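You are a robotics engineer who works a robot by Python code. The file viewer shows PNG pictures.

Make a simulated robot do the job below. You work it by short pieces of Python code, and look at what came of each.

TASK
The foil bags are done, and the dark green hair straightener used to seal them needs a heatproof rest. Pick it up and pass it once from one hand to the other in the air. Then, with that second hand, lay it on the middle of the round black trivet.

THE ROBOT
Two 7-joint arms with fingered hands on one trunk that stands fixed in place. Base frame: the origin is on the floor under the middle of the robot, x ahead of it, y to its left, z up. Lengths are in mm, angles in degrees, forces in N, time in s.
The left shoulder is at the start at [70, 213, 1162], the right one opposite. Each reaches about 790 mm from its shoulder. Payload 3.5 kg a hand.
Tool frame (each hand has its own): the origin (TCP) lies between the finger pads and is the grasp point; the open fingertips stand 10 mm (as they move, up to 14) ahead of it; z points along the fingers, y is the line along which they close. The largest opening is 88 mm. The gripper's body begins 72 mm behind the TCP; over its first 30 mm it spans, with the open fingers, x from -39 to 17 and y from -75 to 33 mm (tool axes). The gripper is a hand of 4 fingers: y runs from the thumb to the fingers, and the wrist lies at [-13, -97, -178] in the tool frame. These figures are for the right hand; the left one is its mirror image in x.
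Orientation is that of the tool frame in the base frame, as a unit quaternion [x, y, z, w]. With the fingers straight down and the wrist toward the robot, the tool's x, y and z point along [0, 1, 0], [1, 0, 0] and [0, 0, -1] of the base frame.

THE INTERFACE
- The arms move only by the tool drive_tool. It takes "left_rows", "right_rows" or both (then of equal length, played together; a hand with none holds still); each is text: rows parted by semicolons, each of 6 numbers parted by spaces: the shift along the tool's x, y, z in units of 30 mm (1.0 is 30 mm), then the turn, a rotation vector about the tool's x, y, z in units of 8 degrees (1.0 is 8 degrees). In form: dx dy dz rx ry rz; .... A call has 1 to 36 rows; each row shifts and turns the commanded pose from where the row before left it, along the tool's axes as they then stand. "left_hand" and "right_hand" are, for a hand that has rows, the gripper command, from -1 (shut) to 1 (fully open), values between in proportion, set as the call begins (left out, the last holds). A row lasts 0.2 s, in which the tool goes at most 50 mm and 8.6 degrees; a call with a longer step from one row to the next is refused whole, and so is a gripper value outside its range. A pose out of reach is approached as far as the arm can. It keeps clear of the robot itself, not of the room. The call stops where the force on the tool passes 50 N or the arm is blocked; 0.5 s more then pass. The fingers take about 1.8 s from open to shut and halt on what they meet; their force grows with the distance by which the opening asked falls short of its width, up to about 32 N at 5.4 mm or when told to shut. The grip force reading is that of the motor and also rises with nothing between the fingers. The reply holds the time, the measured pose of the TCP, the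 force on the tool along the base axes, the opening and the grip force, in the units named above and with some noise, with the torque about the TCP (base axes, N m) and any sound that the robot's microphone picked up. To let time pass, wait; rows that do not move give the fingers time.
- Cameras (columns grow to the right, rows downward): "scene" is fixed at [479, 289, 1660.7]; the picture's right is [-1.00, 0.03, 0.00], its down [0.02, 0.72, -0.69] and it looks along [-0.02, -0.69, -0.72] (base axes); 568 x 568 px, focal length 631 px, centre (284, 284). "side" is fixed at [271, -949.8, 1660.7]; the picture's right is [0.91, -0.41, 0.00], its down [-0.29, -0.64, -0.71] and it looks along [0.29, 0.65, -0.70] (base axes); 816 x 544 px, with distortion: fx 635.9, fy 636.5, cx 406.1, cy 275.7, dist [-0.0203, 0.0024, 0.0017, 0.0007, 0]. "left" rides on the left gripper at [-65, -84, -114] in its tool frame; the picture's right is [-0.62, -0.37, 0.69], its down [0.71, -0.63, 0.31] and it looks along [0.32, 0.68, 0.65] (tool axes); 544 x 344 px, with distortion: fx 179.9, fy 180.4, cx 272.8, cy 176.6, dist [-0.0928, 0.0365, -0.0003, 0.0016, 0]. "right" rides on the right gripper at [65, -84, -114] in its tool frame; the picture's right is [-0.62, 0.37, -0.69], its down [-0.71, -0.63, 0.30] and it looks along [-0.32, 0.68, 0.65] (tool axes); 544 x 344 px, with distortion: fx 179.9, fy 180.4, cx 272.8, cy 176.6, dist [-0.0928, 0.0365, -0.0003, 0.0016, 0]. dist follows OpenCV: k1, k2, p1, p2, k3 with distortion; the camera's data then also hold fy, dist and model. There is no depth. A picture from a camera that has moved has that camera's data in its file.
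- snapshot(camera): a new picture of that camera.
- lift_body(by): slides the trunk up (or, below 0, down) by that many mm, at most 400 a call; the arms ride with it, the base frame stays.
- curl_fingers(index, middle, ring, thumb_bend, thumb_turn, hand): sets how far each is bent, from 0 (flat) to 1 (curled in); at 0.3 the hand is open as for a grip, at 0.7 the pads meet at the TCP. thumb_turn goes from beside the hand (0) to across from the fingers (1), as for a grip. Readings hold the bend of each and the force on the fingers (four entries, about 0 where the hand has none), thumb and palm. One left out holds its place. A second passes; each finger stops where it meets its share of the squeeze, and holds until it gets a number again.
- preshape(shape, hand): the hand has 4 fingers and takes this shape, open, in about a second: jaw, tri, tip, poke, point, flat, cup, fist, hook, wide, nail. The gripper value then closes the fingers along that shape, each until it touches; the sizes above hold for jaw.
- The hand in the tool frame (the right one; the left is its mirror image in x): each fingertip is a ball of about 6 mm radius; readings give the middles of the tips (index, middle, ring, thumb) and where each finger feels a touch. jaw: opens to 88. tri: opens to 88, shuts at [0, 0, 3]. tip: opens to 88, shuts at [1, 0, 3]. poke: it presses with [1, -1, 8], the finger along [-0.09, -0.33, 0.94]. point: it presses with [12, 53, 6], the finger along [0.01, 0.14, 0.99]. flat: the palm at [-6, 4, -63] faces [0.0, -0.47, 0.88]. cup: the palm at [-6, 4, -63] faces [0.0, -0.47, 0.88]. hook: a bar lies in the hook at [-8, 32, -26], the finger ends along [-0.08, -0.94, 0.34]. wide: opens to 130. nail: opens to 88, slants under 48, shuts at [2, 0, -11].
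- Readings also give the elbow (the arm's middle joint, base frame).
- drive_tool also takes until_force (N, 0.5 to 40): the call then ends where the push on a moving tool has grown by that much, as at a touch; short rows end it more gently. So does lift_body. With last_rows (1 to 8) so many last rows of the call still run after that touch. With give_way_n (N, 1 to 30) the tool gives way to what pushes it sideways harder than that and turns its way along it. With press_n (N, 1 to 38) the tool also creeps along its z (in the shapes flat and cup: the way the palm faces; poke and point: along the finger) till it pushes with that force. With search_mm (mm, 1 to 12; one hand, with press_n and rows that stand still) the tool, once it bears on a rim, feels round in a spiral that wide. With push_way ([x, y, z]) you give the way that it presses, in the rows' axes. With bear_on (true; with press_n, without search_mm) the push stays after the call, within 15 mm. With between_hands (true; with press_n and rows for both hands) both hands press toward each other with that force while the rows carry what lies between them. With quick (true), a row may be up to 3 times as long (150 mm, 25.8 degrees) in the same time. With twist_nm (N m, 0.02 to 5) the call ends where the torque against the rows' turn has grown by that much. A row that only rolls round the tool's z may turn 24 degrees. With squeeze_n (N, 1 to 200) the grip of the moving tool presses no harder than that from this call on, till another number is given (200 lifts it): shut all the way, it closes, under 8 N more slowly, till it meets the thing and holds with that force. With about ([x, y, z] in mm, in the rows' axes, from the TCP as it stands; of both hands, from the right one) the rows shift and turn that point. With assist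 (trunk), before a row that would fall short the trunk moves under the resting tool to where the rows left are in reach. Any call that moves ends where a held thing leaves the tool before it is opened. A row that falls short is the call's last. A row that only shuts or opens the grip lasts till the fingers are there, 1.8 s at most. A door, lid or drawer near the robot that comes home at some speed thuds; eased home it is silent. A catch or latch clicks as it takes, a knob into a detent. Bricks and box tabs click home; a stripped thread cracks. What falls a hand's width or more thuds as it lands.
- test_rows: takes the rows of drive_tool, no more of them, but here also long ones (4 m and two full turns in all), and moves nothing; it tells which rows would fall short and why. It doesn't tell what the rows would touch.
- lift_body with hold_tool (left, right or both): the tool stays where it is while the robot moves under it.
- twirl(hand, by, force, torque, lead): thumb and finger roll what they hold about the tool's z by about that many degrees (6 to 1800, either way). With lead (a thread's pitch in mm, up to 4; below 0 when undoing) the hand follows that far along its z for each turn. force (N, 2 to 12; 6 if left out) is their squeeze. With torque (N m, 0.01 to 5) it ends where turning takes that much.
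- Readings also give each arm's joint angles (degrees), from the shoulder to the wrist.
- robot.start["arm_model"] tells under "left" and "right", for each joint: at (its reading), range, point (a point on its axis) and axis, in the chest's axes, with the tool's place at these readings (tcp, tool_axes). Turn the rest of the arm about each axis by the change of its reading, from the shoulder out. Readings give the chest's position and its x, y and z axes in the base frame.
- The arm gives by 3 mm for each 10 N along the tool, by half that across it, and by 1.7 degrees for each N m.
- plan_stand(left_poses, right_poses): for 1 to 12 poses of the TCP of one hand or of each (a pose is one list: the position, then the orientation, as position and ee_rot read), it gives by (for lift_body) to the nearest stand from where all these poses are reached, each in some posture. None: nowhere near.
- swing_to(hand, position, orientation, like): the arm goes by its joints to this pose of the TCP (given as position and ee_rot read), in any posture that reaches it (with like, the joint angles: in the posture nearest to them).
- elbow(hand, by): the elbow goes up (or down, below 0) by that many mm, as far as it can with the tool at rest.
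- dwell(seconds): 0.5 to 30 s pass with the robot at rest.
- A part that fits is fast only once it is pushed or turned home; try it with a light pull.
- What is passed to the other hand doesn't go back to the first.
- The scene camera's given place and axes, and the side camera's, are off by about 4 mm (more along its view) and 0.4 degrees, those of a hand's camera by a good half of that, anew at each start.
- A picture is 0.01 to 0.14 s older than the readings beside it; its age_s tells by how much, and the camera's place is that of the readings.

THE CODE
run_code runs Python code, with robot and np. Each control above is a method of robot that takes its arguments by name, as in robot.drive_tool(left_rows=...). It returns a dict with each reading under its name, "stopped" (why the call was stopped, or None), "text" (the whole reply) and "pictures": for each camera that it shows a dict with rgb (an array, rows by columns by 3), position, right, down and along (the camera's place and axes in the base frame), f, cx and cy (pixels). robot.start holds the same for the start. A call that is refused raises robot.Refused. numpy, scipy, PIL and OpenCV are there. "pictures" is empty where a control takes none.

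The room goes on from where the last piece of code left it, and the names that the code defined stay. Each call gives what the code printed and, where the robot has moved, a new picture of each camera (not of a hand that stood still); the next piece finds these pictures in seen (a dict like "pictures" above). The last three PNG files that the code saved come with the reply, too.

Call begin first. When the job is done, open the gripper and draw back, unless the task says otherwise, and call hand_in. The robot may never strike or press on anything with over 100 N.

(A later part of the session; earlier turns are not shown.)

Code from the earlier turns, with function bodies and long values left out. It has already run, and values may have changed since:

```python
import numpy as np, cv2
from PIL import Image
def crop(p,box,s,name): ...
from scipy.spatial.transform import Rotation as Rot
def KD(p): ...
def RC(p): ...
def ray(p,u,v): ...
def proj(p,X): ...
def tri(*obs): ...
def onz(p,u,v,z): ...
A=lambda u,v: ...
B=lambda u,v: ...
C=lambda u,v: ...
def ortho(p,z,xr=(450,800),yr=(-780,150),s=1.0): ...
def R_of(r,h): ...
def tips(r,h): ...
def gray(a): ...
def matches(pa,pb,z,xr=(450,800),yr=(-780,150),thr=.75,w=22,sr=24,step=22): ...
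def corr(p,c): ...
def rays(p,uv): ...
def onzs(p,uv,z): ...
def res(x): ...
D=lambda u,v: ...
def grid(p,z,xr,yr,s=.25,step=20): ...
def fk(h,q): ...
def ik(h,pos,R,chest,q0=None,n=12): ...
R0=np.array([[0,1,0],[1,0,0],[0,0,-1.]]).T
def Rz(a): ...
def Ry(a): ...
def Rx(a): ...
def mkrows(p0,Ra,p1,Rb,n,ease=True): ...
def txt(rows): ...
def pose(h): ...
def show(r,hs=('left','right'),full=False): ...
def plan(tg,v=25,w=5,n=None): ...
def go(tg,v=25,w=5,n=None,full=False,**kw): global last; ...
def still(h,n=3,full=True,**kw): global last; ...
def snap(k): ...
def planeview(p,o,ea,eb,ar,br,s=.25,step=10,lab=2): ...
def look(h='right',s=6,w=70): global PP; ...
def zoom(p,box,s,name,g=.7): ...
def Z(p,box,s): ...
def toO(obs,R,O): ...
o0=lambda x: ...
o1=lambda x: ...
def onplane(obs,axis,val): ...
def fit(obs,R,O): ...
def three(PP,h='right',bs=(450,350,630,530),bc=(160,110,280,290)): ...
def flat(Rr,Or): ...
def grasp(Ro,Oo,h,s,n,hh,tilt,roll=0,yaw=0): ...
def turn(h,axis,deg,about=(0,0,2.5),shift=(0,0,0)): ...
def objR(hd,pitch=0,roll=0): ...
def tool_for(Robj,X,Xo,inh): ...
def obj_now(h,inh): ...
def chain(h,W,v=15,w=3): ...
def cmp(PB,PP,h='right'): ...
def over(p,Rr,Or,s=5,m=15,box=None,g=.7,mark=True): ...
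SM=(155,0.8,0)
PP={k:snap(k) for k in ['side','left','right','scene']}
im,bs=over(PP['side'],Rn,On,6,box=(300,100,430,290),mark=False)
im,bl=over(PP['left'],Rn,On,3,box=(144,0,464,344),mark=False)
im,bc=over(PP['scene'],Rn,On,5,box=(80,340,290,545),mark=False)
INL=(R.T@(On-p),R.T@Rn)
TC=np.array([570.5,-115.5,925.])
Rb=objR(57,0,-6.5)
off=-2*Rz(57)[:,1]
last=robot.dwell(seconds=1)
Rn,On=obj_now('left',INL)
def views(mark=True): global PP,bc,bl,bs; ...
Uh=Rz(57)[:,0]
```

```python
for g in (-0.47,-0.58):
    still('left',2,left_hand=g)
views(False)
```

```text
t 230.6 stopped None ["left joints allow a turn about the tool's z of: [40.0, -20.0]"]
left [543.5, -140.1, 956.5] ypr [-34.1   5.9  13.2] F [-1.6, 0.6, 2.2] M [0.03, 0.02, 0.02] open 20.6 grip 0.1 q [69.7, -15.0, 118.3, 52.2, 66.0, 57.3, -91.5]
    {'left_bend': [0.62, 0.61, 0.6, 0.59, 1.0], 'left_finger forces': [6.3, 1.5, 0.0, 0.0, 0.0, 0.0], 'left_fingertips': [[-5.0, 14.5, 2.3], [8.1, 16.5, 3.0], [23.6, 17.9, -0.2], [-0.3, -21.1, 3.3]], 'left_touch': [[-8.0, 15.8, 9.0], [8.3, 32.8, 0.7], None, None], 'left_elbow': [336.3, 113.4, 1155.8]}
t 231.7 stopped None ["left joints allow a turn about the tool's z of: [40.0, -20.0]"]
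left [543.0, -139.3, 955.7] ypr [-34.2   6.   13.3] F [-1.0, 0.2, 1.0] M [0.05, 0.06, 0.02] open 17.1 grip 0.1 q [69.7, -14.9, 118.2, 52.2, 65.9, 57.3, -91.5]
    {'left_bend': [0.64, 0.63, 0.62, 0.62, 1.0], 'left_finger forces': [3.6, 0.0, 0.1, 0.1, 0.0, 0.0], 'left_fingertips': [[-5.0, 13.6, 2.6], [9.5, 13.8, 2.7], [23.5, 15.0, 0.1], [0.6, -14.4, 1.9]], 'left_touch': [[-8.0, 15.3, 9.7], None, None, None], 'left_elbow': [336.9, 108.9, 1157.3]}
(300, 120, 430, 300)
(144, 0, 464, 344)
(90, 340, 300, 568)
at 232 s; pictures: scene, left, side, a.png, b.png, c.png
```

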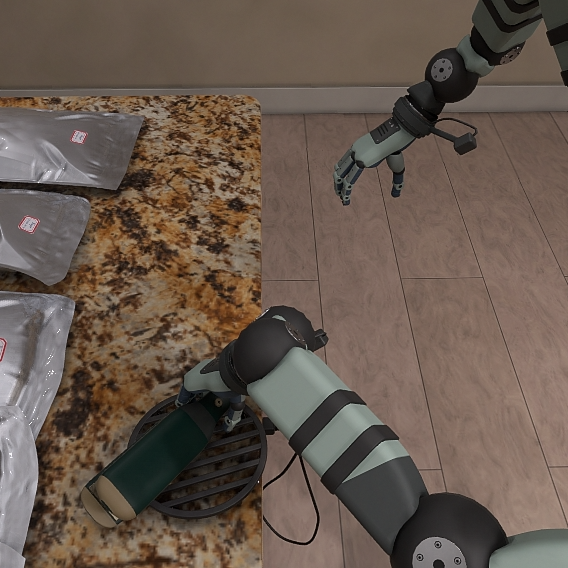

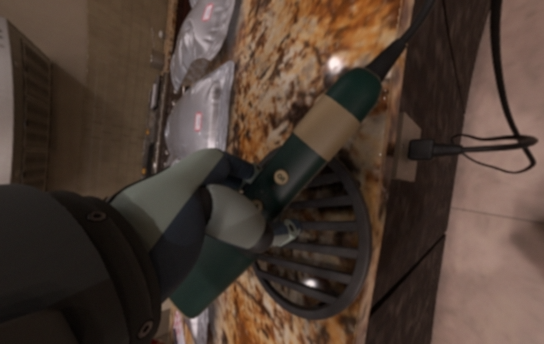

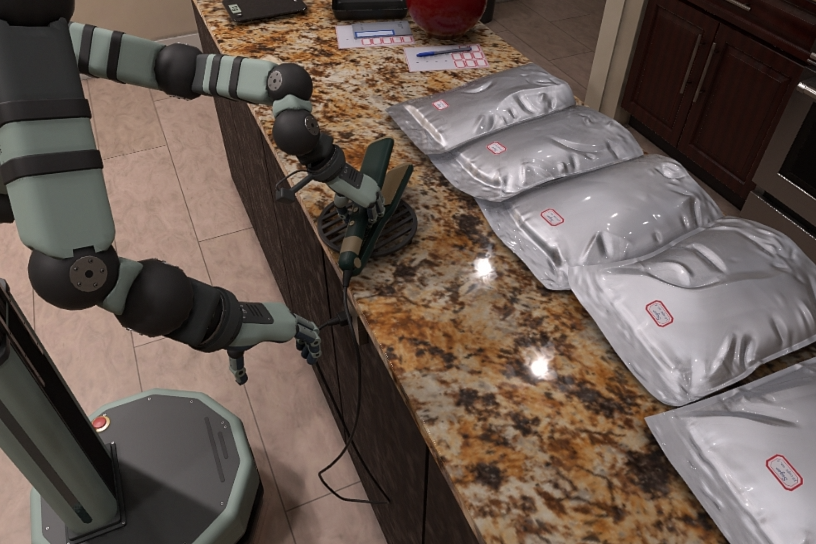

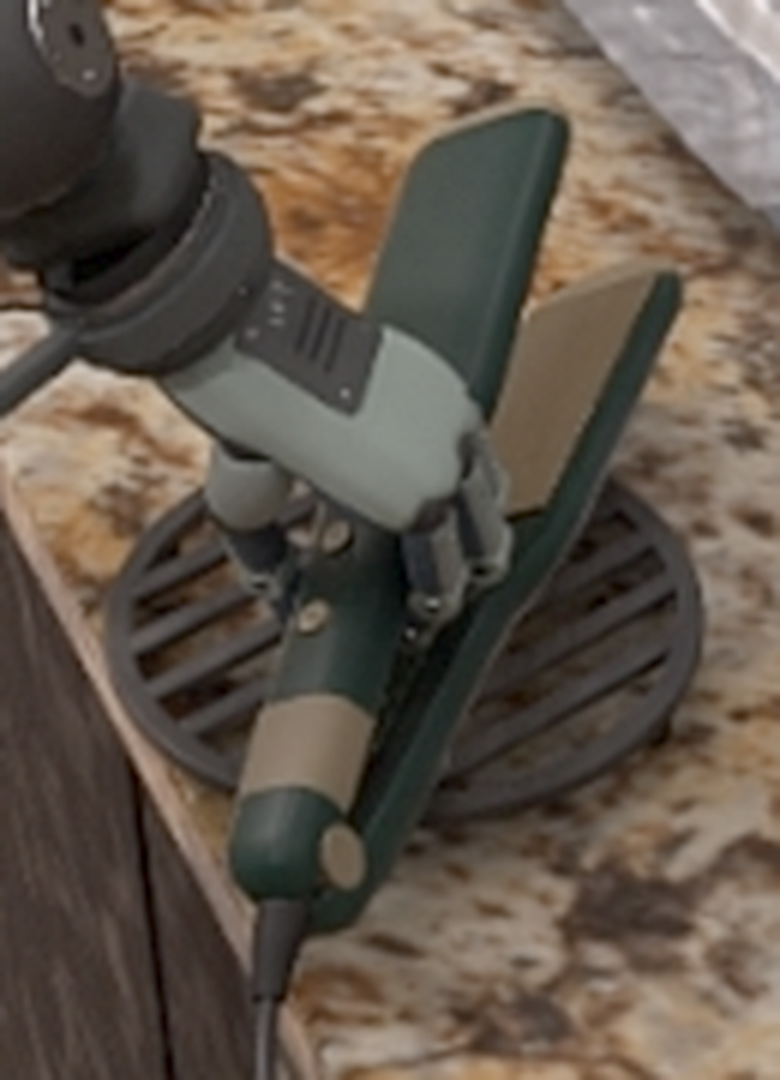

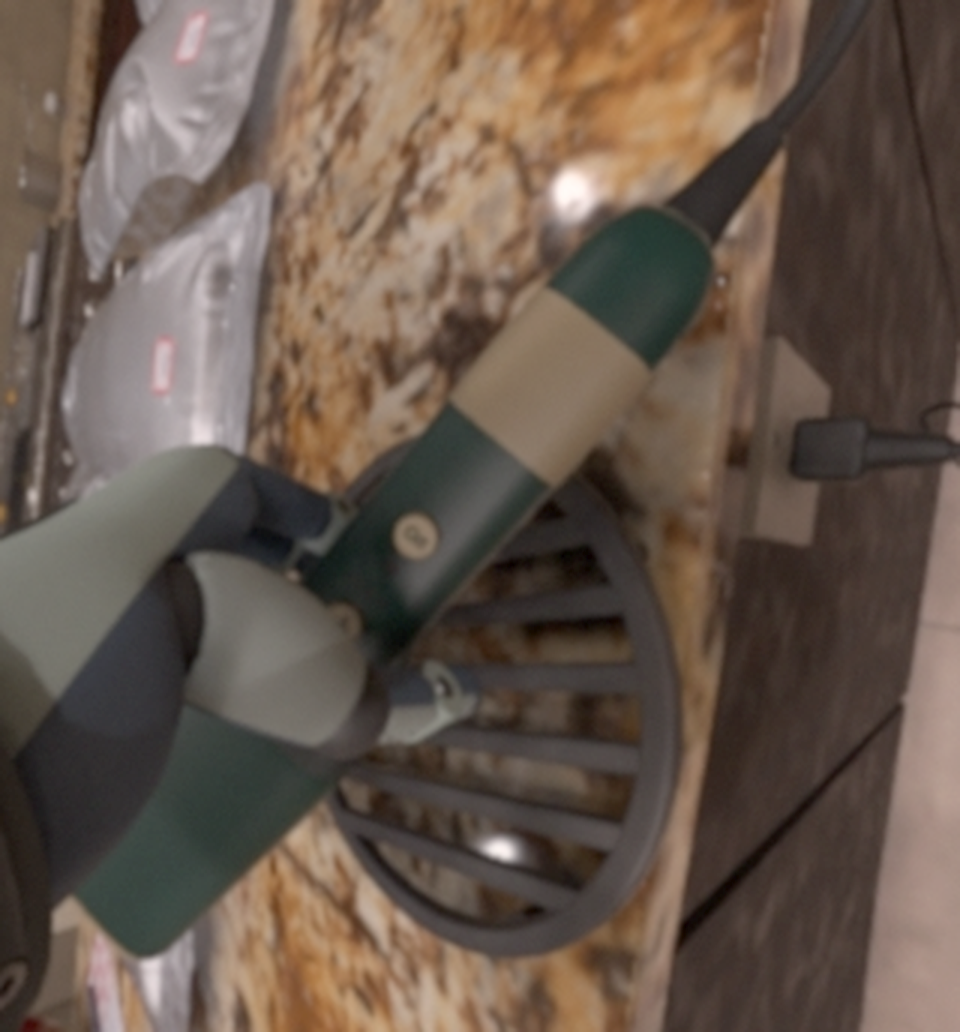

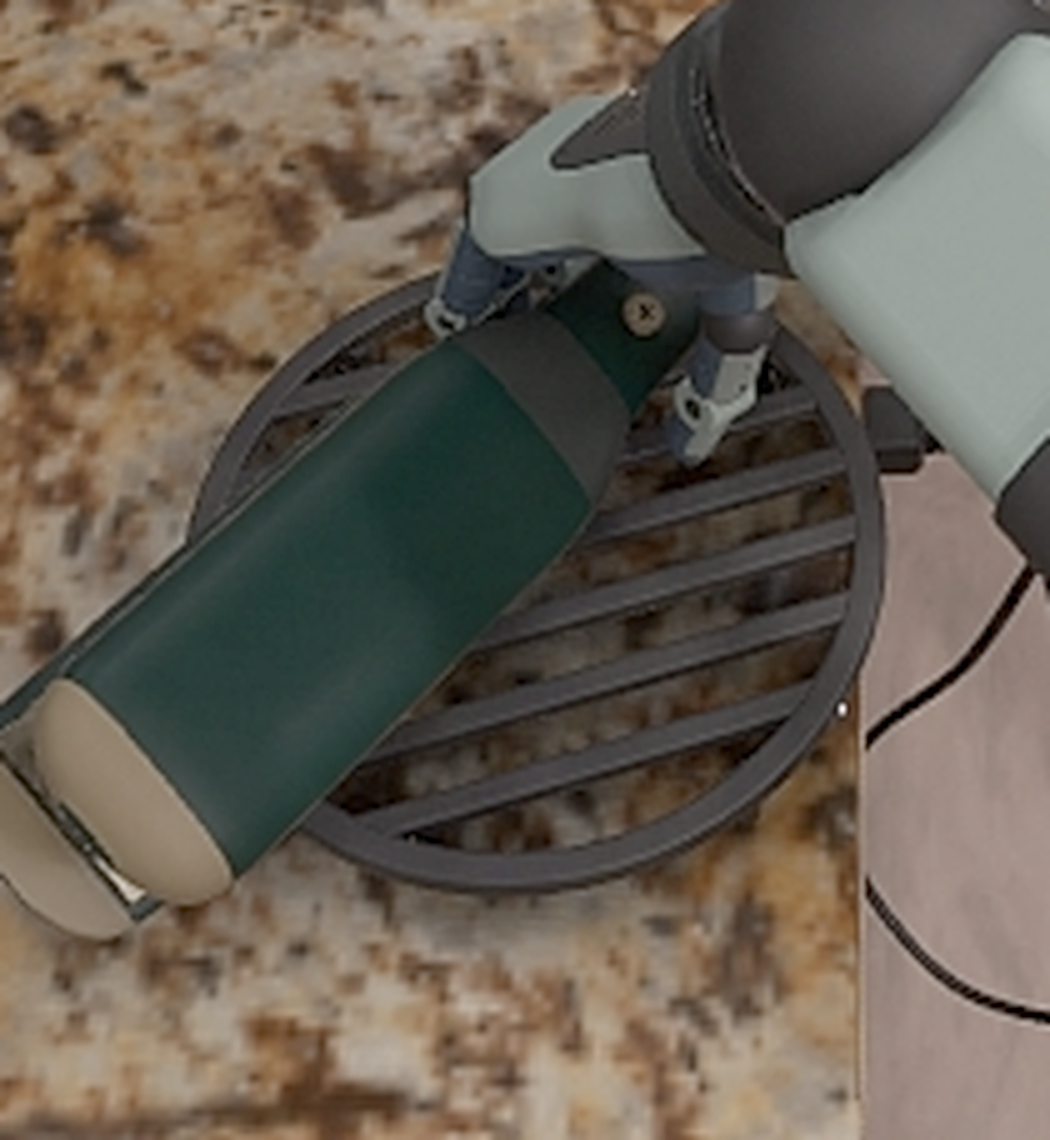

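```python
a=Z(PP['side'],bs,6); b=Z(PP['scene'],bc,5); c=Z(PP['left'],bl,3)
Rn,On=fit([('pw',a(312,616)),('plus',a(336,537)),('pl1R',a(660,271)),('pl0R',a(545,510)),('hingeR',a(343,856)),('plus',b(643,314)),('pl1L',b(138,900)),('pw',c(414,535)),('plus',c(343,622))],Rn@Rx(-25),On)
p,R=pose('left')
print('tcp in obj',Rn.T@(p-On),'mid',On+Rn@SM,'tips',(tips(last,'left')-On)@Rn,'touch',Rn.T@(p+R@last['left_touch'][0]-On))
print('rel',Rot.from_matrix(Rn.T@R@(Rz(-90)@R0).T).as_euler('ZYX',degrees=True))
for X in [(240,22,0),(165,22,0),(70,13,0),(240,28,8),(165,28,8),(70,16,6),(160,0,30)]: print(X,On+Rn@X)
views(True)
```

```text
res [-0.3  0.8 -0.3  0.5 -1.   2.  -0.6 -0.9  0.1  0.3  0.3  0.3 -1.7  0.2 -0.1 -0.2 -0.7 -0.1]
origin [ 493.3 -251.2  930.8] ypr [ 49.2  -1.8 -32.8]
tcp in obj [118.   18.3  37. ] mid [ 593.9 -133.4  935.2] tips [[115.1   9.6  25.5]
 [129.3   9.   28.4]
 [142.6   6.   32.6]
 [117.3  30.6  44.8]] touch [113.7  12.9  18.5]
rel [ -2.  -12.4  39.8]
(240, 22, 0) [636.2 -57.2 926.3]
(165, 22, 0) [ 587.2 -114.   924. ]
(70, 13, 0) [ 530.8 -190.9  925.9]
(240, 28, 8) [629.  -51.2 929.8]
(165, 28, 8) [ 580.  -107.9  927.5]
(70, 16, 6) [ 526.4 -187.2  929.4]
(160, 0, 30) [ 584.9 -120.1  961. ]
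(300, 120, 430, 300)
(144, 0, 464, 344)
(90, 340, 300, 568)
at 232 s; pictures: a.png, b.png, c.png
```

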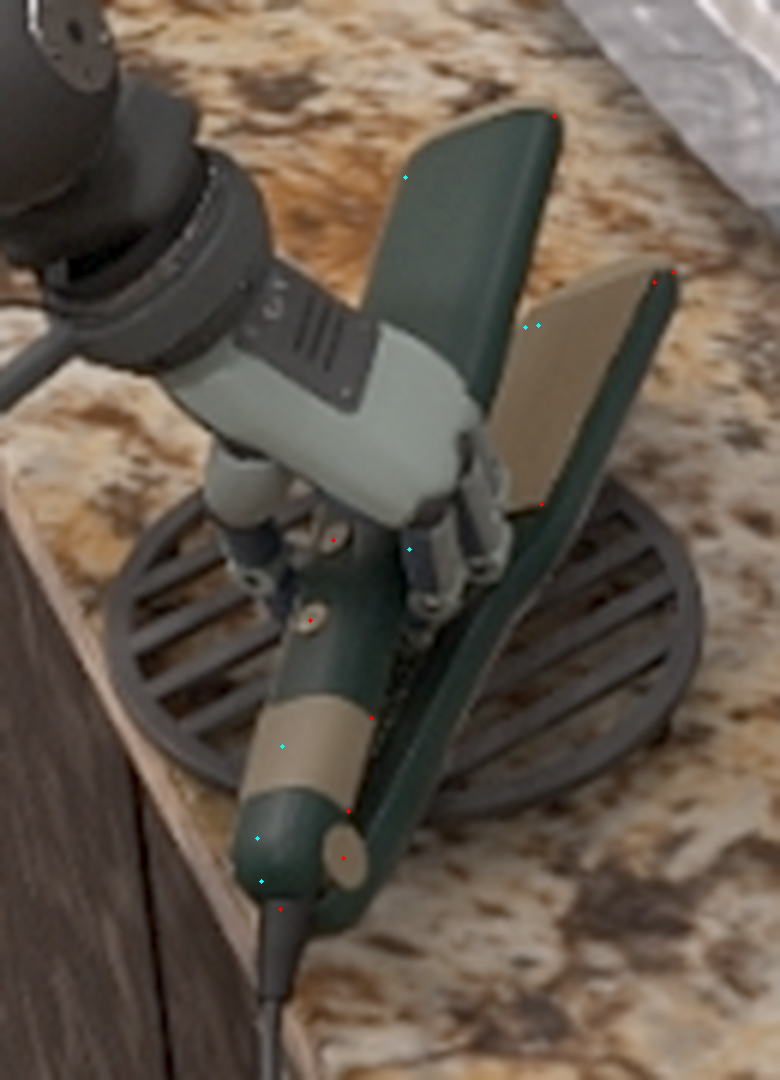

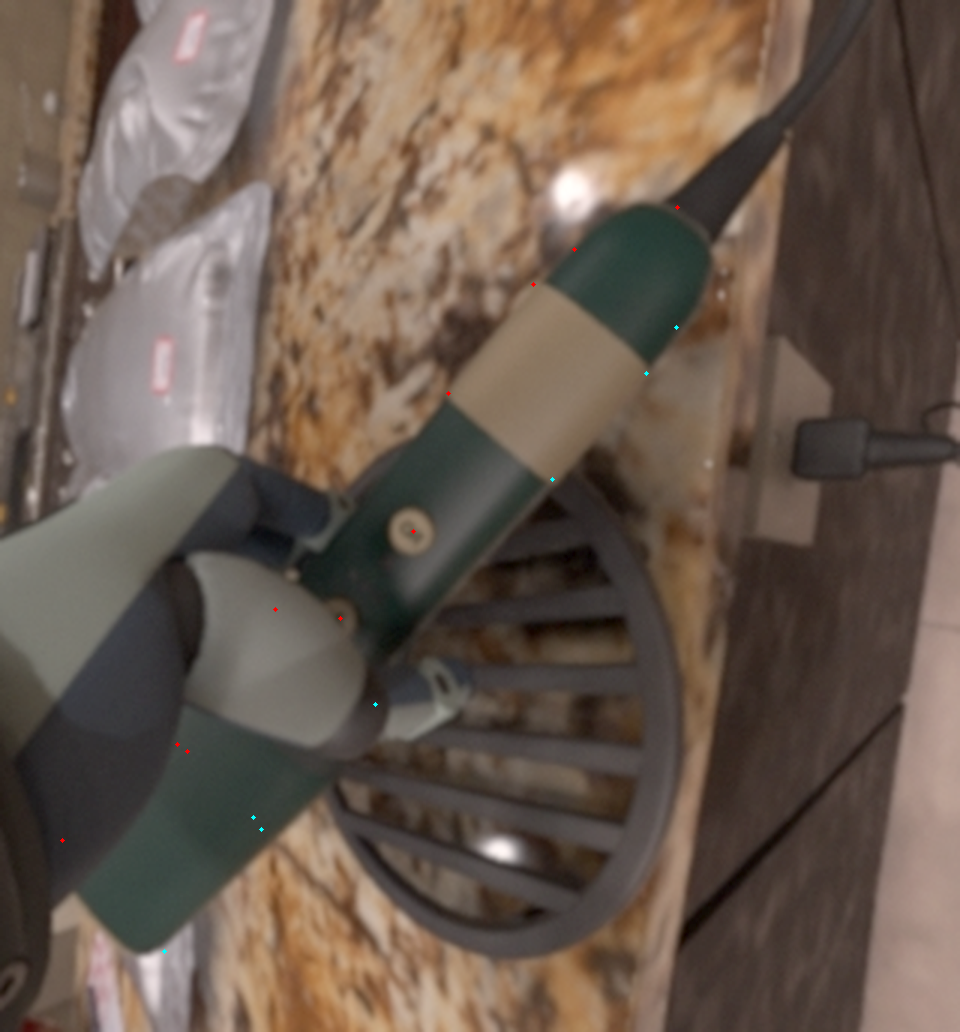

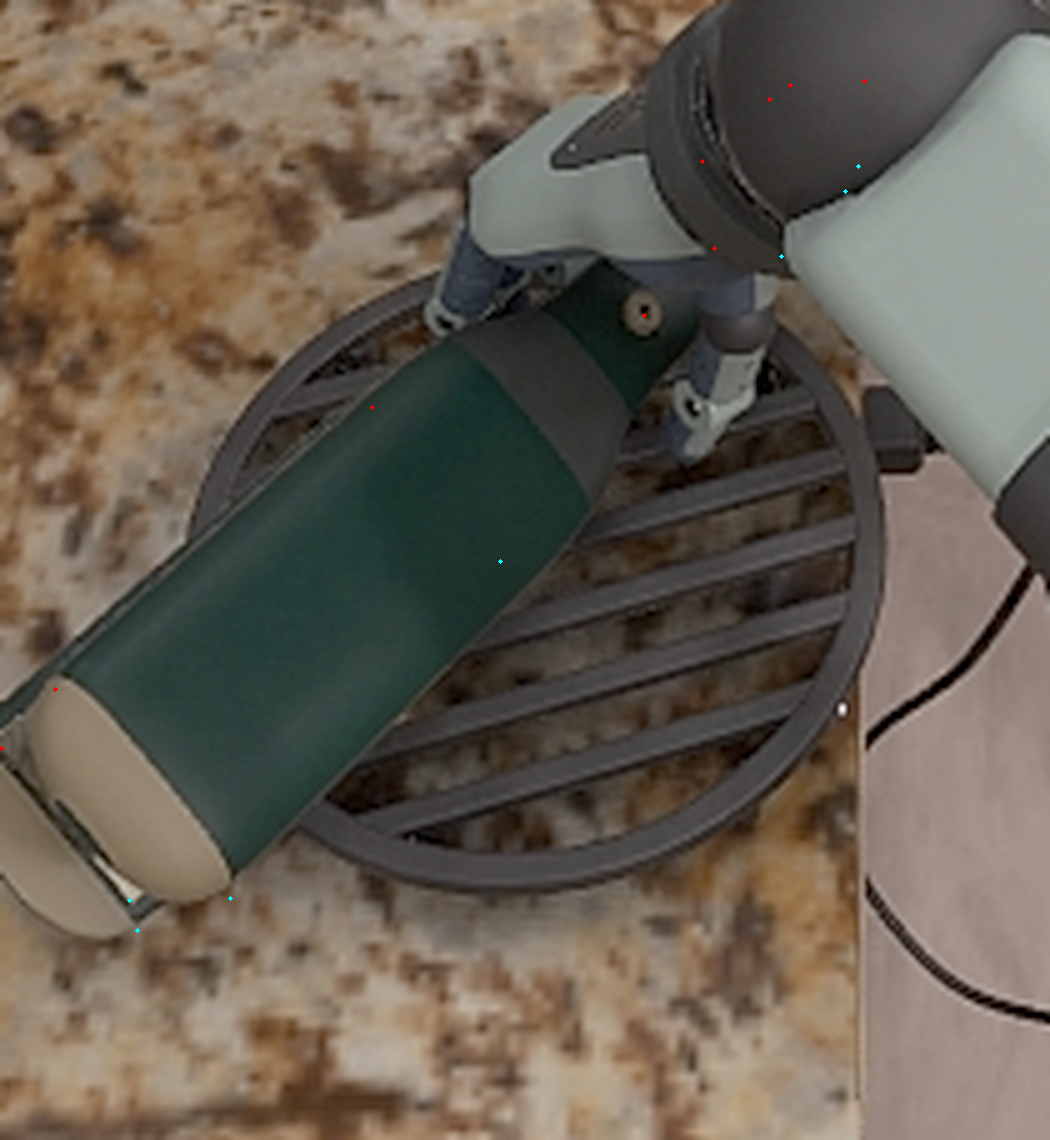

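```python
Nl=Rz(50)[:,1]; p,R=pose('left')
W=[(p-4*Nl+[0,0,4],R),(p-9*Nl+[0,0,6.5],Rz(-2)@R),(p-20*Nl+[0,0,6.5],Rz(-4)@R),(p-34*Nl+[0,0,6.5],Rz(-5)@R)]
t=robot.test_rows(left_rows=txt(chain('left',W,3,1)))['text']; print(t)
if t.startswith('every row'):
    for w in W[:3]:
        go({'left':w},v=1.5,w=1,full=True)
        if np.linalg.norm(last['left_wrist_force'])>7: break
views(False)
```

```text
every row is in reach
left fingertips at the last pose, as now bent (base frame): [[578.0, -174.0, 955.0], [588.0, -164.0, 959.0], [597.0, -155.0, 965.0], [557.0, -151.0, 961.0]]
t 233.5 stopped None ["left joints allow a turn about the tool's z of: [40.0, -20.0]"]
left [546.8, -141.5, 957.4] ypr [-34.1   5.8  13.5] F [-0.9, 1.5, 0.5] M [0.02, 0.06, 0.02] open 20.4 grip 0.0 q [70.4, -15.6, 117.7, 50.6, 64.6, 56.7, -92.5]
    {'left_bend': [0.59, 0.62, 0.61, 0.61, 1.0], 'left_finger forces': [4.2, 0.1, 0.0, 0.1, 0.0, 0.1], 'left_fingertips': [[-5.0, 18.1, 2.9], [8.8, 14.8, 2.2], [23.2, 16.2, 0.4], [-0.2, -16.2, 2.1]], 'left_touch': [[-7.3, 18.9, 10.6], None, None, None], 'left_elbow': [336.5, 107.5, 1162.8]}
t 234.8 stopped None ["left joints allow a turn about the tool's z of: [30.0, -20.0]"]
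left [550.3, -145.6, 962.7] ypr [-36.    5.9  13.2] F [-0.7, -0.8, -0.6] M [0.0, 0.06, -0.02] open 18.6 grip 0.1 q [71.5, -16.0, 117.8, 49.1, 64.3, 54.5, -94.7]
    {'left_bend': [0.61, 0.62, 0.61, 0.61, 1.0], 'left_finger forces': [0.9, 0.1, 0.9, 0.0, 0.1, 0.0], 'left_fingertips': [[-4.8, 16.7, 4.5], [8.8, 14.8, 2.2], [23.2, 16.2, 0.4], [-0.2, -16.2, 2.1]], 'left_touch': [[-6.6, 19.5, -20.0], None, [26.0, 25.7, -21.4], None], 'left_elbow': [335.2, 110.1, 1169.7]}
t 236.8 stopped None ["left joints allow a turn about the tool's z of: [20.0, -20.0]"]
left [556.7, -151.9, 963.0] ypr [-38.    5.9  13.6] F [-1.4, 0.7, 0.3] M [0.02, 0.09, 0.0] open 15.7 grip 0.1 q [73.0, -17.6, 116.5, 44.7, 61.0, 51.2, -99.3]
    {'left_bend': [0.62, 0.62, 0.61, 0.63, 1.0], 'left_finger forces': [4.0, 0.0, 2.1, 0.1, 1.8, 0.1], 'left_fingertips': [[-5.2, 14.7, 2.9], [8.8, 14.8, 2.2], [23.2, 16.2, 0.4], [-0.3, -16.0, 3.0]], 'left_touch': [[-7.9, 15.2, 10.2], None, [26.2, 24.5, -19.0], [-0.8, -13.3, -6.2]], 'left_elbow': [335.9, 100.0, 1173.8]}
(300, 120, 430, 300)
(144, 0, 464, 344)
(90, 340, 300, 568)
at 237 s; pictures: scene, left, side, a.png, b.png, c.png
```

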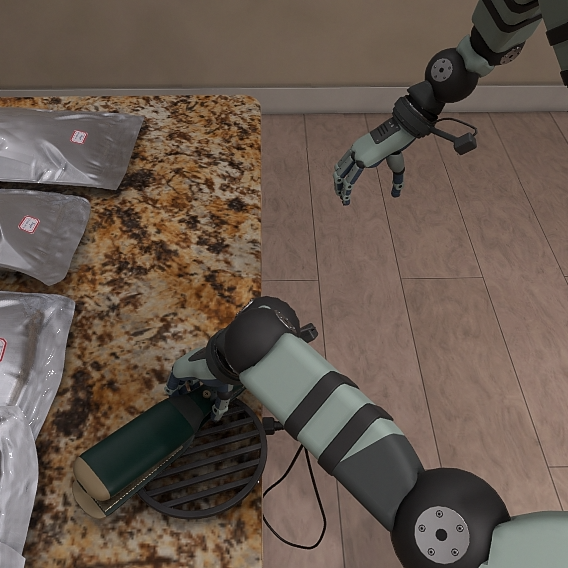

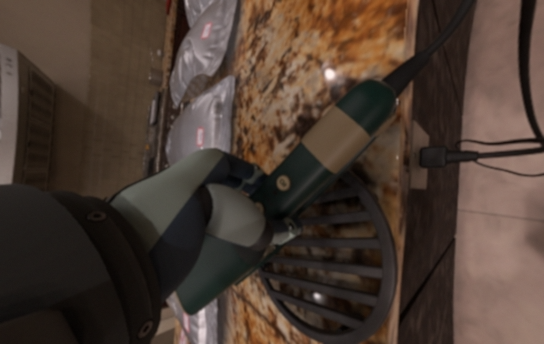

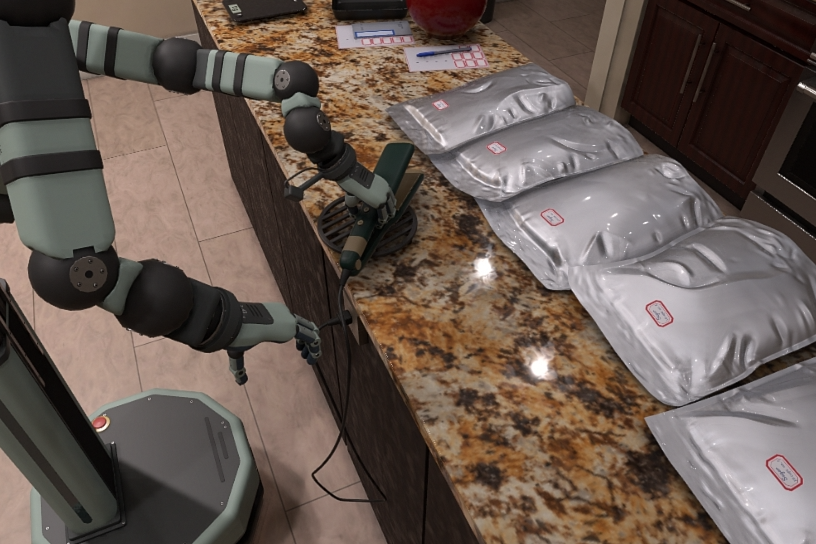

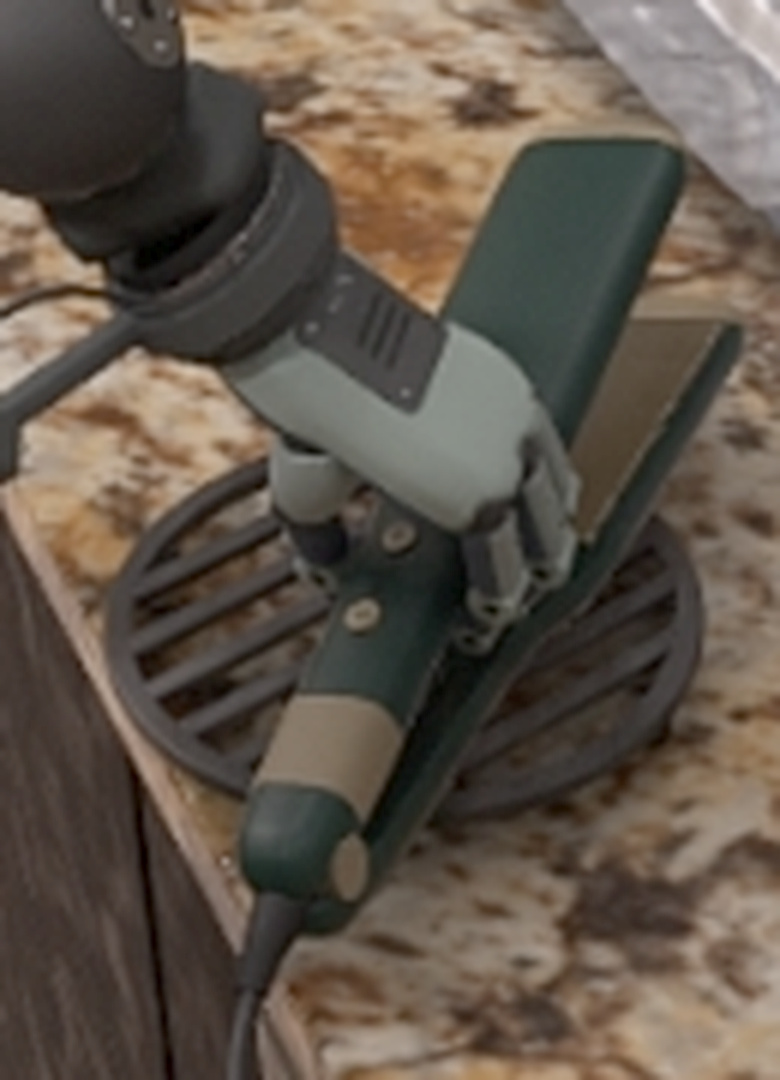

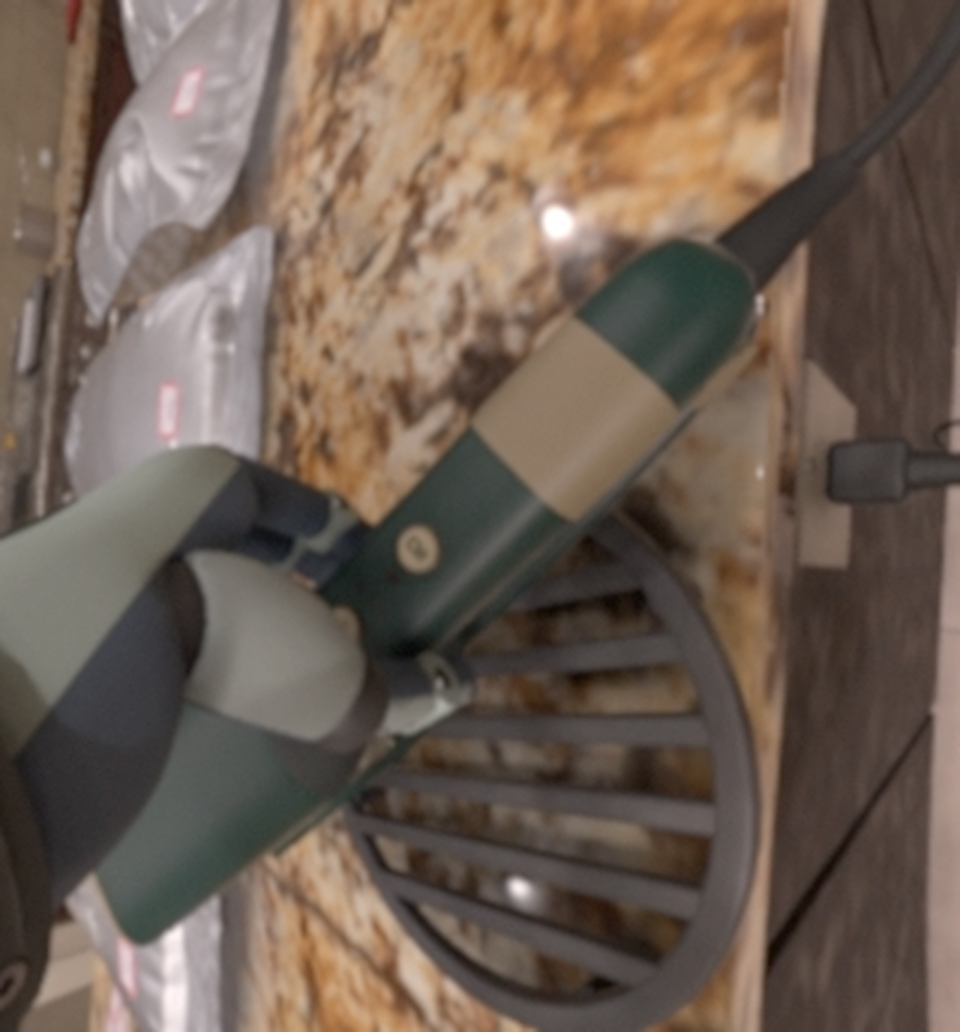

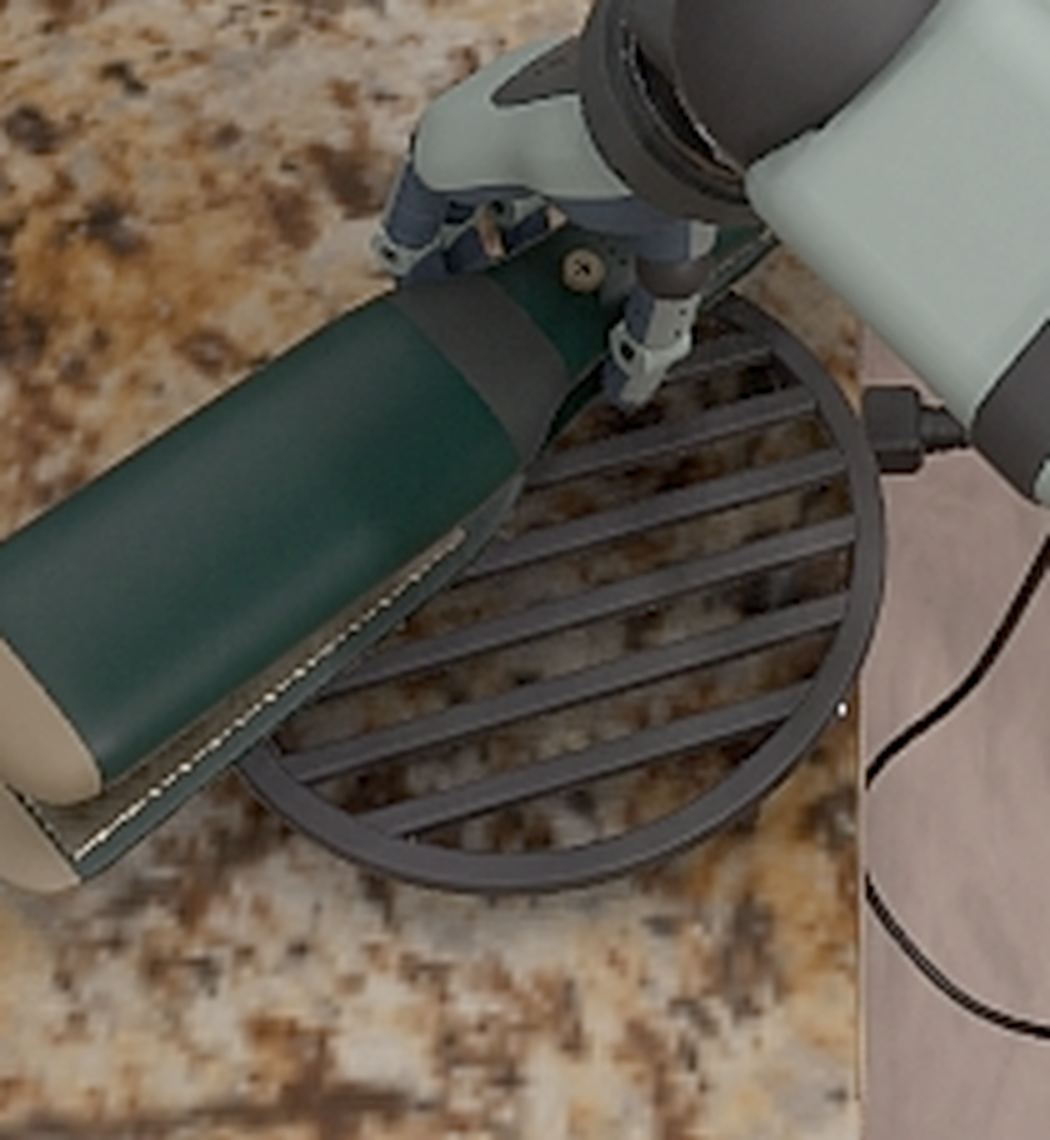

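```python
a=Z(PP['side'],bs,6); b=Z(PP['scene'],bc,5); c=Z(PP['left'],bl,3)
Rn,On=fit([('pw',a(361,615)),('plus',a(398,535)),('pl1R',a(724,321)),('pl0R',a(587,540)),('hingeR',a(349,867)),('plus',b(583,268)),('pl1L',b(77,857)),('pl0L',b(466,535)),('pw',c(417,549)),('band1L',c(573,522)),('band0L',c(680,412))],Rn,On)
def rep():
    p,R=pose('left')
    print('tcp in obj',Rn.T@(p-On),'mid',On+Rn@SM,'off',Rz(np.degrees(np.arctan2(Rn[1,0],Rn[0,0]))).T@(On+Rn@SM-TC),'\ntips',(tips(last,'left')-On)@Rn,'\ntouch',[None if t is None else Rn.T@(p+R@t-On) for t in last.get('left_touch',[])])
    print('rel',Rot.from_matrix(Rn.T@R@(Rz(-90)@R0).T).as_euler('ZYX',degrees=True))
rep()
for X in [(220,22,0),(165,22,0),(80,13,0),(80,-13,0),(160,0,30)]: print(X,On+Rn@X)
```

```text
res [ 0.1  0.2 -0.1  0.3 -0.5  0.5  0.2 -0.2  0.5  0.4  0.4  0.4 -0.2 -0.4  0.6  0.  -0.5  0.4 -0.5 -1.1  0.5  0.6]
origin [ 488.4 -247.3  929.2] ypr [ 45.   -0.9 -15.8]
tcp in obj [116.2   9.8  36.1] mid [ 597.5 -137.2  931.3] off [  3.8 -34.5   6.3] 
tips [[113.5  -2.8  26.8]
 [127.   -2.8  30.7]
 [140.7  -4.3  35.2]
 [114.6  25.6  39.3]] 
touch [array([112.4,  -0.5,  19.4]), None, array([140.6, -19.4,  50.3]), array([112.5,  19.6,  46.4])]
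rel [  1.8 -13.7  22.4]
(220, 22, 0) [629.2 -76.8 926.5]
(165, 22, 0) [ 590.3 -115.6  925.7]
(80, 13, 0) [ 536.2 -181.8  926.8]
(80, -13, 0) [ 553.8 -199.6  933.9]
(160, 0, 30) [ 595.5 -128.7  960.5]
at 237 s; pictures: none, as the robot has not moved
```

```python
last=robot.curl_fingers(middle=0.55,ring=0.54,thumb_bend=0.5,hand='left'); show(last,('left',),True)
last=robot.curl_fingers(middle=0.44,ring=0.42,thumb_bend=0.42,hand='left'); show(last,('left',),True)
views(False)
```

```text
t 238.2 stopped None []
left [558.1, -152.2, 962.4] ypr [-38.    5.9  13.6] F [-0.7, -0.3, 0.3] M [-0.01, 0.02, 0.02] open 31.8 grip 1.2 q [73.0, -17.5, 116.4, 44.8, 60.9, 51.2, -99.3]
    {'left_bend': [0.62, 0.55, 0.6, 0.48, 1.0], 'left_finger forces': [0.0, 0.0, 0.8, 0.0, 1.5, 0.0], 'left_fingertips': [[-5.2, 13.4, 3.1], [9.0, 22.1, 4.3], [22.4, 17.8, -0.2], [0.8, -32.1, 3.0]], 'left_touch': [None, None, [27.7, 25.6, -13.1], [0.2, -28.8, -5.9]], 'left_elbow': [335.9, 100.0, 1173.8]}
t 239.3 stopped None []
left [557.9, -152.3, 962.7] ypr [-37.9   5.9  13.6] F [-0.2, 0.5, -0.4] M [-0.01, 0.01, 0.0] open 37.3 grip 0.1 q [73.0, -17.6, 116.4, 44.8, 60.8, 51.3, -99.2]
    {'left_bend': [0.62, 0.44, 0.42, 0.42, 1.0], 'left_finger forces': [0.1, 0.0, 0.0, 0.1, 0.0, 0.0], 'left_fingertips': [[-5.2, 13.4, 3.1], [9.3, 34.4, 3.1], [22.6, 36.6, 0.6], [3.4, -36.8, 1.7]], 'left_elbow': [335.9, 100.0, 1173.8]}
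(300, 120, 430, 300)
(144, 0, 464, 344)
(90, 340, 300, 568)
at 240 s; pictures: scene, left, side, a.png, b.png, c.png
```

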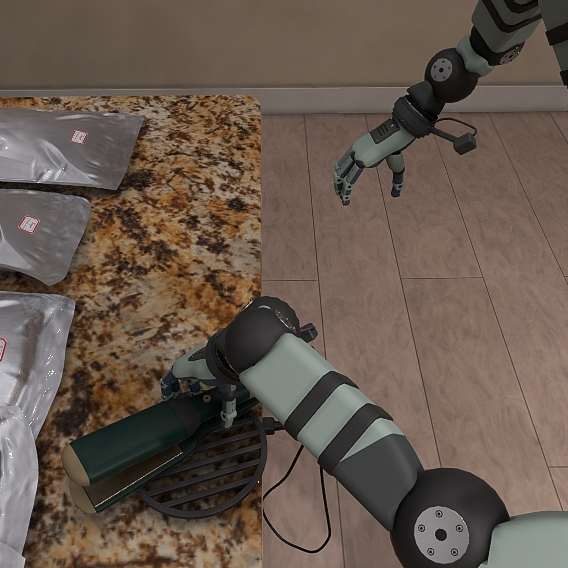

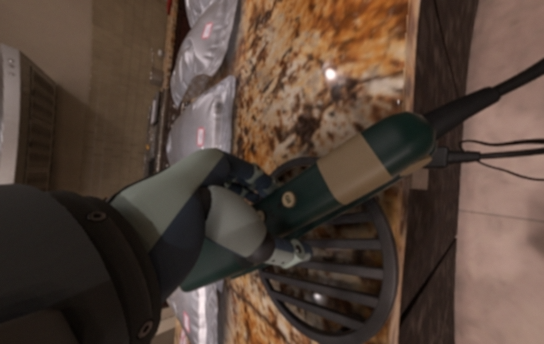

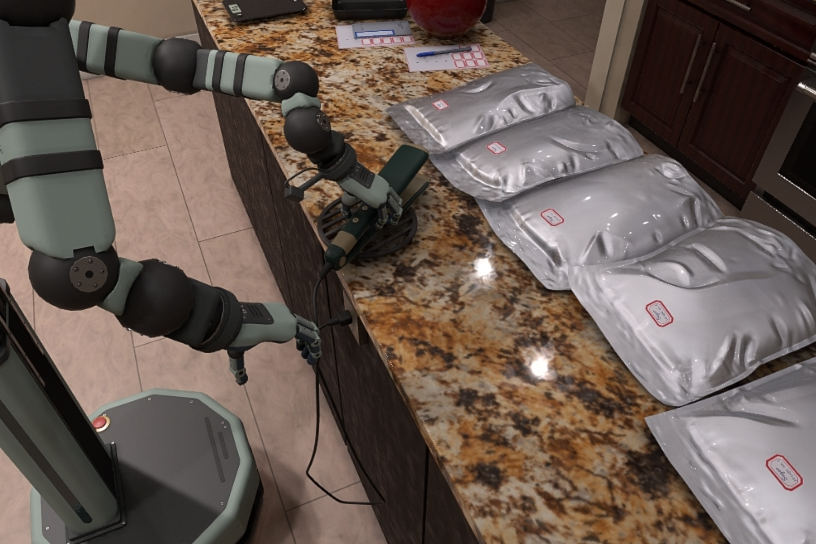

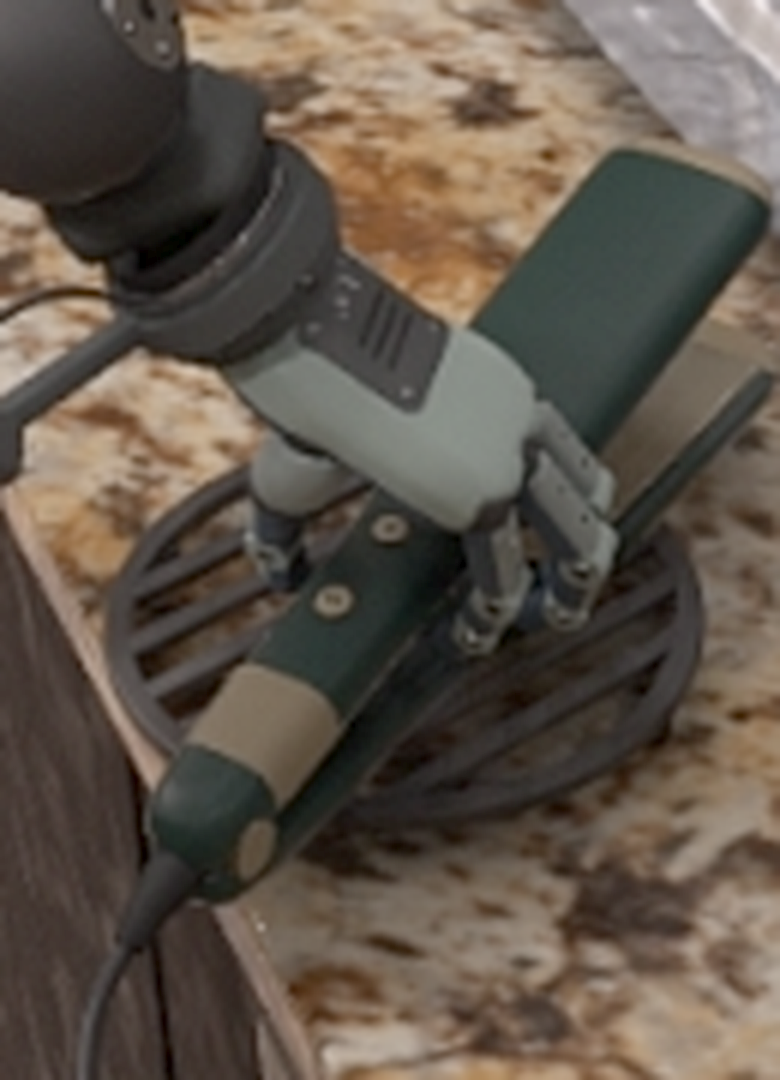

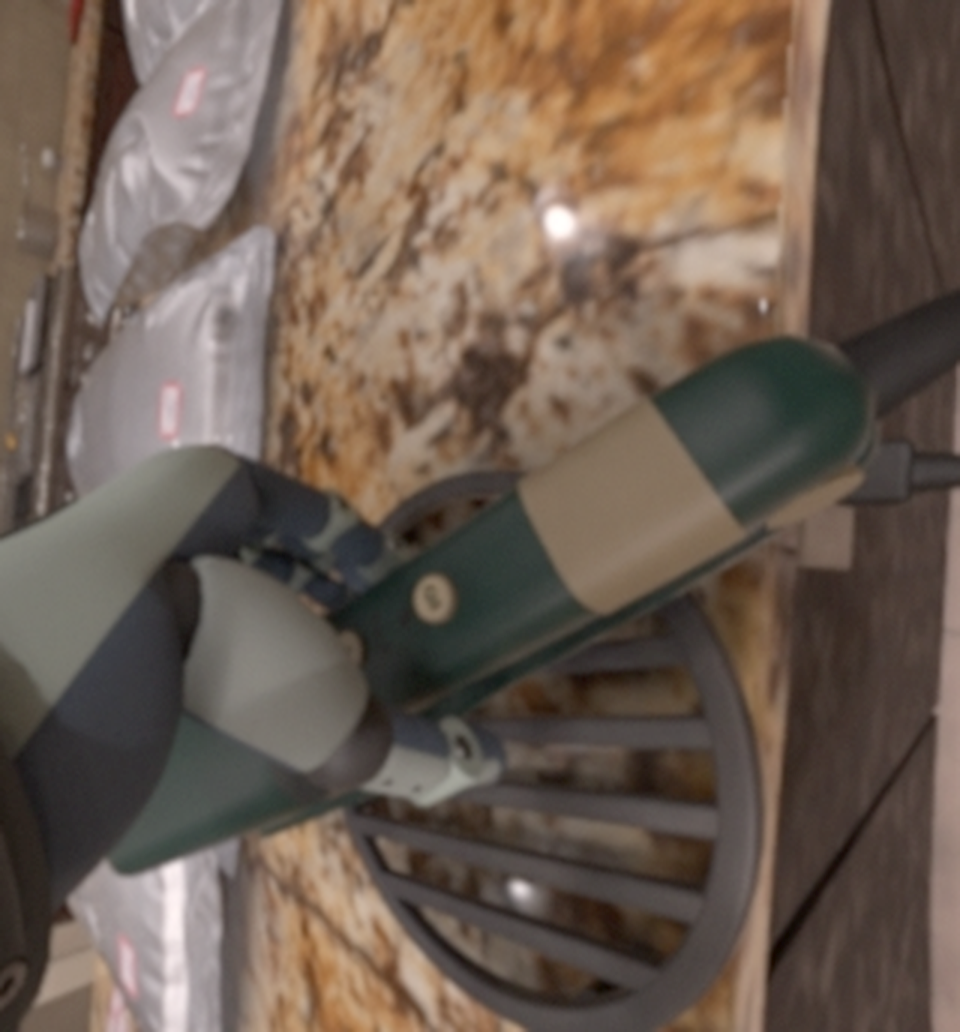

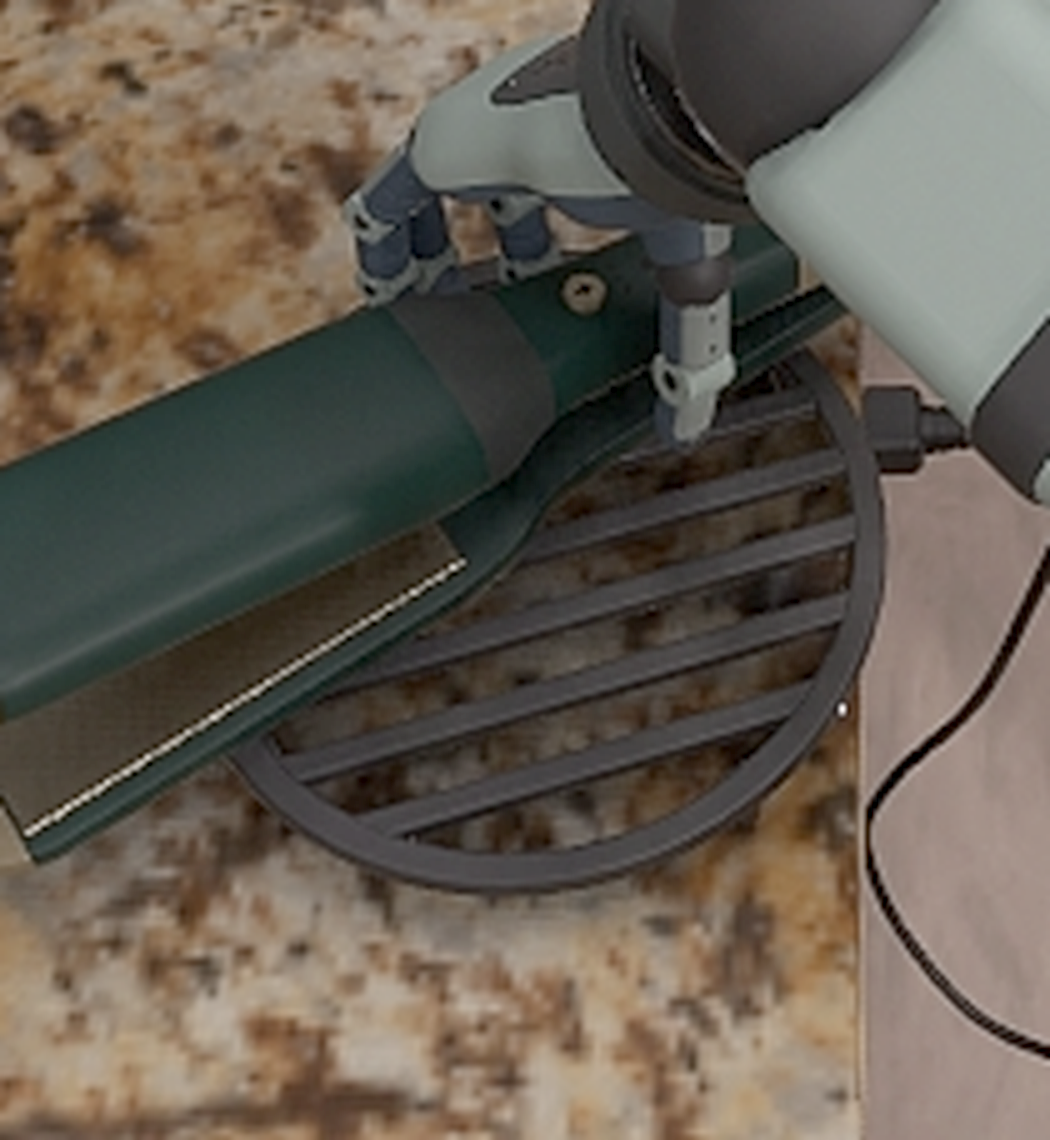

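```python
a=Z(PP['side'],bs,6); b=Z(PP['scene'],bc,5); c=Z(PP['left'],bl,3)
Rn,On=fit([('pw',a(333,601)),('plus',a(388,528)),('pl1R',a(755,374)),('hingeR',a(256,848)),('plus',b(584,293)),('pl1L',b(25,835)),('pl0L',b(465,564)),('band1L',b(799,293)),('pw',c(435,598)),('band1L',c(602,613)),('band0L',c(747,530))],Rz(35),On)
rep()
```

```text
res [ 0.1  0.6  0.2  0.8  0.4 -0.2  0.1  1.1  0.5  0.3  1.3 -0.2  0.1 -0.1 -0.5 -0.1 -1.2  0.7 -0.4 -0.7  0.3  0.7]
origin [ 464.3 -218.1  926.2] ypr [35.5  0.2 -1.7]
tcp in obj [114.3  -1.9  36.8] mid [ 590.  -127.4  925.7] off [  9.  -21.    0.7] 
tips [[113.8 -15.4  30.8]
 [133.4 -31.7  31.6]
 [146.  -31.   37. ]
 [107.3  34.2  40.8]] 
touch []
rel [ 14.8 -14.2   7.7]
at 240 s; pictures: none, as the robot has not moved
```

```python
still('left',3,left_hand=0.45)
Ro=Rz(np.degrees(np.arctan2(Rn[1,0],Rn[0,0]))); Oo=On+Rn@[115,0,50]-Ro@[115,0,50]; Oo[2]=925.5
gp,gR=grasp(Ro,Oo,'left',120,-0.3,39,5)
go({'left':(gp,gR)},v=2,w=2,until_force=3,full=True)
print(Ro.T@(pose('left')[0]-Oo),(tips(last,'left')-Oo)@Ro)
Rn,On=Ro,Oo
views(True)
```

```text
t 243.6 stopped None ["left joints allow a turn about the tool's z of: [20.0, -20.0]"]
left [557.9, -152.3, 962.7] ypr [-37.9   5.9  13.6] F [-0.1, -0.3, 1.2] M [0.02, 0.01, 0.0] open 63.4 grip 0.1 q [73.0, -17.6, 116.4, 44.8, 60.9, 51.3, -99.2]
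    {'left_bend': [0.41, 0.41, 0.41, 0.42, 0.99], 'left_finger forces': [0.0, 0.0, 0.0, 0.1, 0.1, 0.0], 'left_fingertips': [[-4.7, 37.4, 2.9], [9.6, 38.9, 3.3], [23.2, 37.5, -1.0], [0.1, -38.2, 2.6]], 'left_elbow': [335.9, 100.0, 1173.8]}
t 246.2 stopped None ["left joints allow a turn about the tool's z of: [20.0, -60.0]"]
left [562.7, -148.5, 965.1] ypr [-54.7   0.1   5. ] F [-0.9, 0.4, 0.0] M [0.01, 0.0, -0.02] open 63.4 grip 0.0 q [70.7, -7.0, 117.5, 54.4, 58.4, 32.8, -110.9]
    {'left_bend': [0.41, 0.41, 0.41, 0.42, 0.99], 'left_finger forces': [0.1, 0.0, 0.0, 0.0, 0.0, 0.0], 'left_fingertips': [[-4.7, 37.4, 2.9], [9.6, 38.9, 3.3], [23.2, 37.5, -1.0], [0.1, -38.2, 2.6]], 'left_elbow': [349.4, 151.5, 1159.9]}
[120.3  -2.   39.6] [[115.8 -39.4  36.2]
 [130.1 -41.   37.1]
 [143.2 -39.6  42.5]
 [120.8  36.2  37.1]]
(300, 120, 430, 300)
(144, 0, 464, 344)
(90, 340, 300, 568)
at 246 s; pictures: scene, left, side, a.png, b.png, c.png
```

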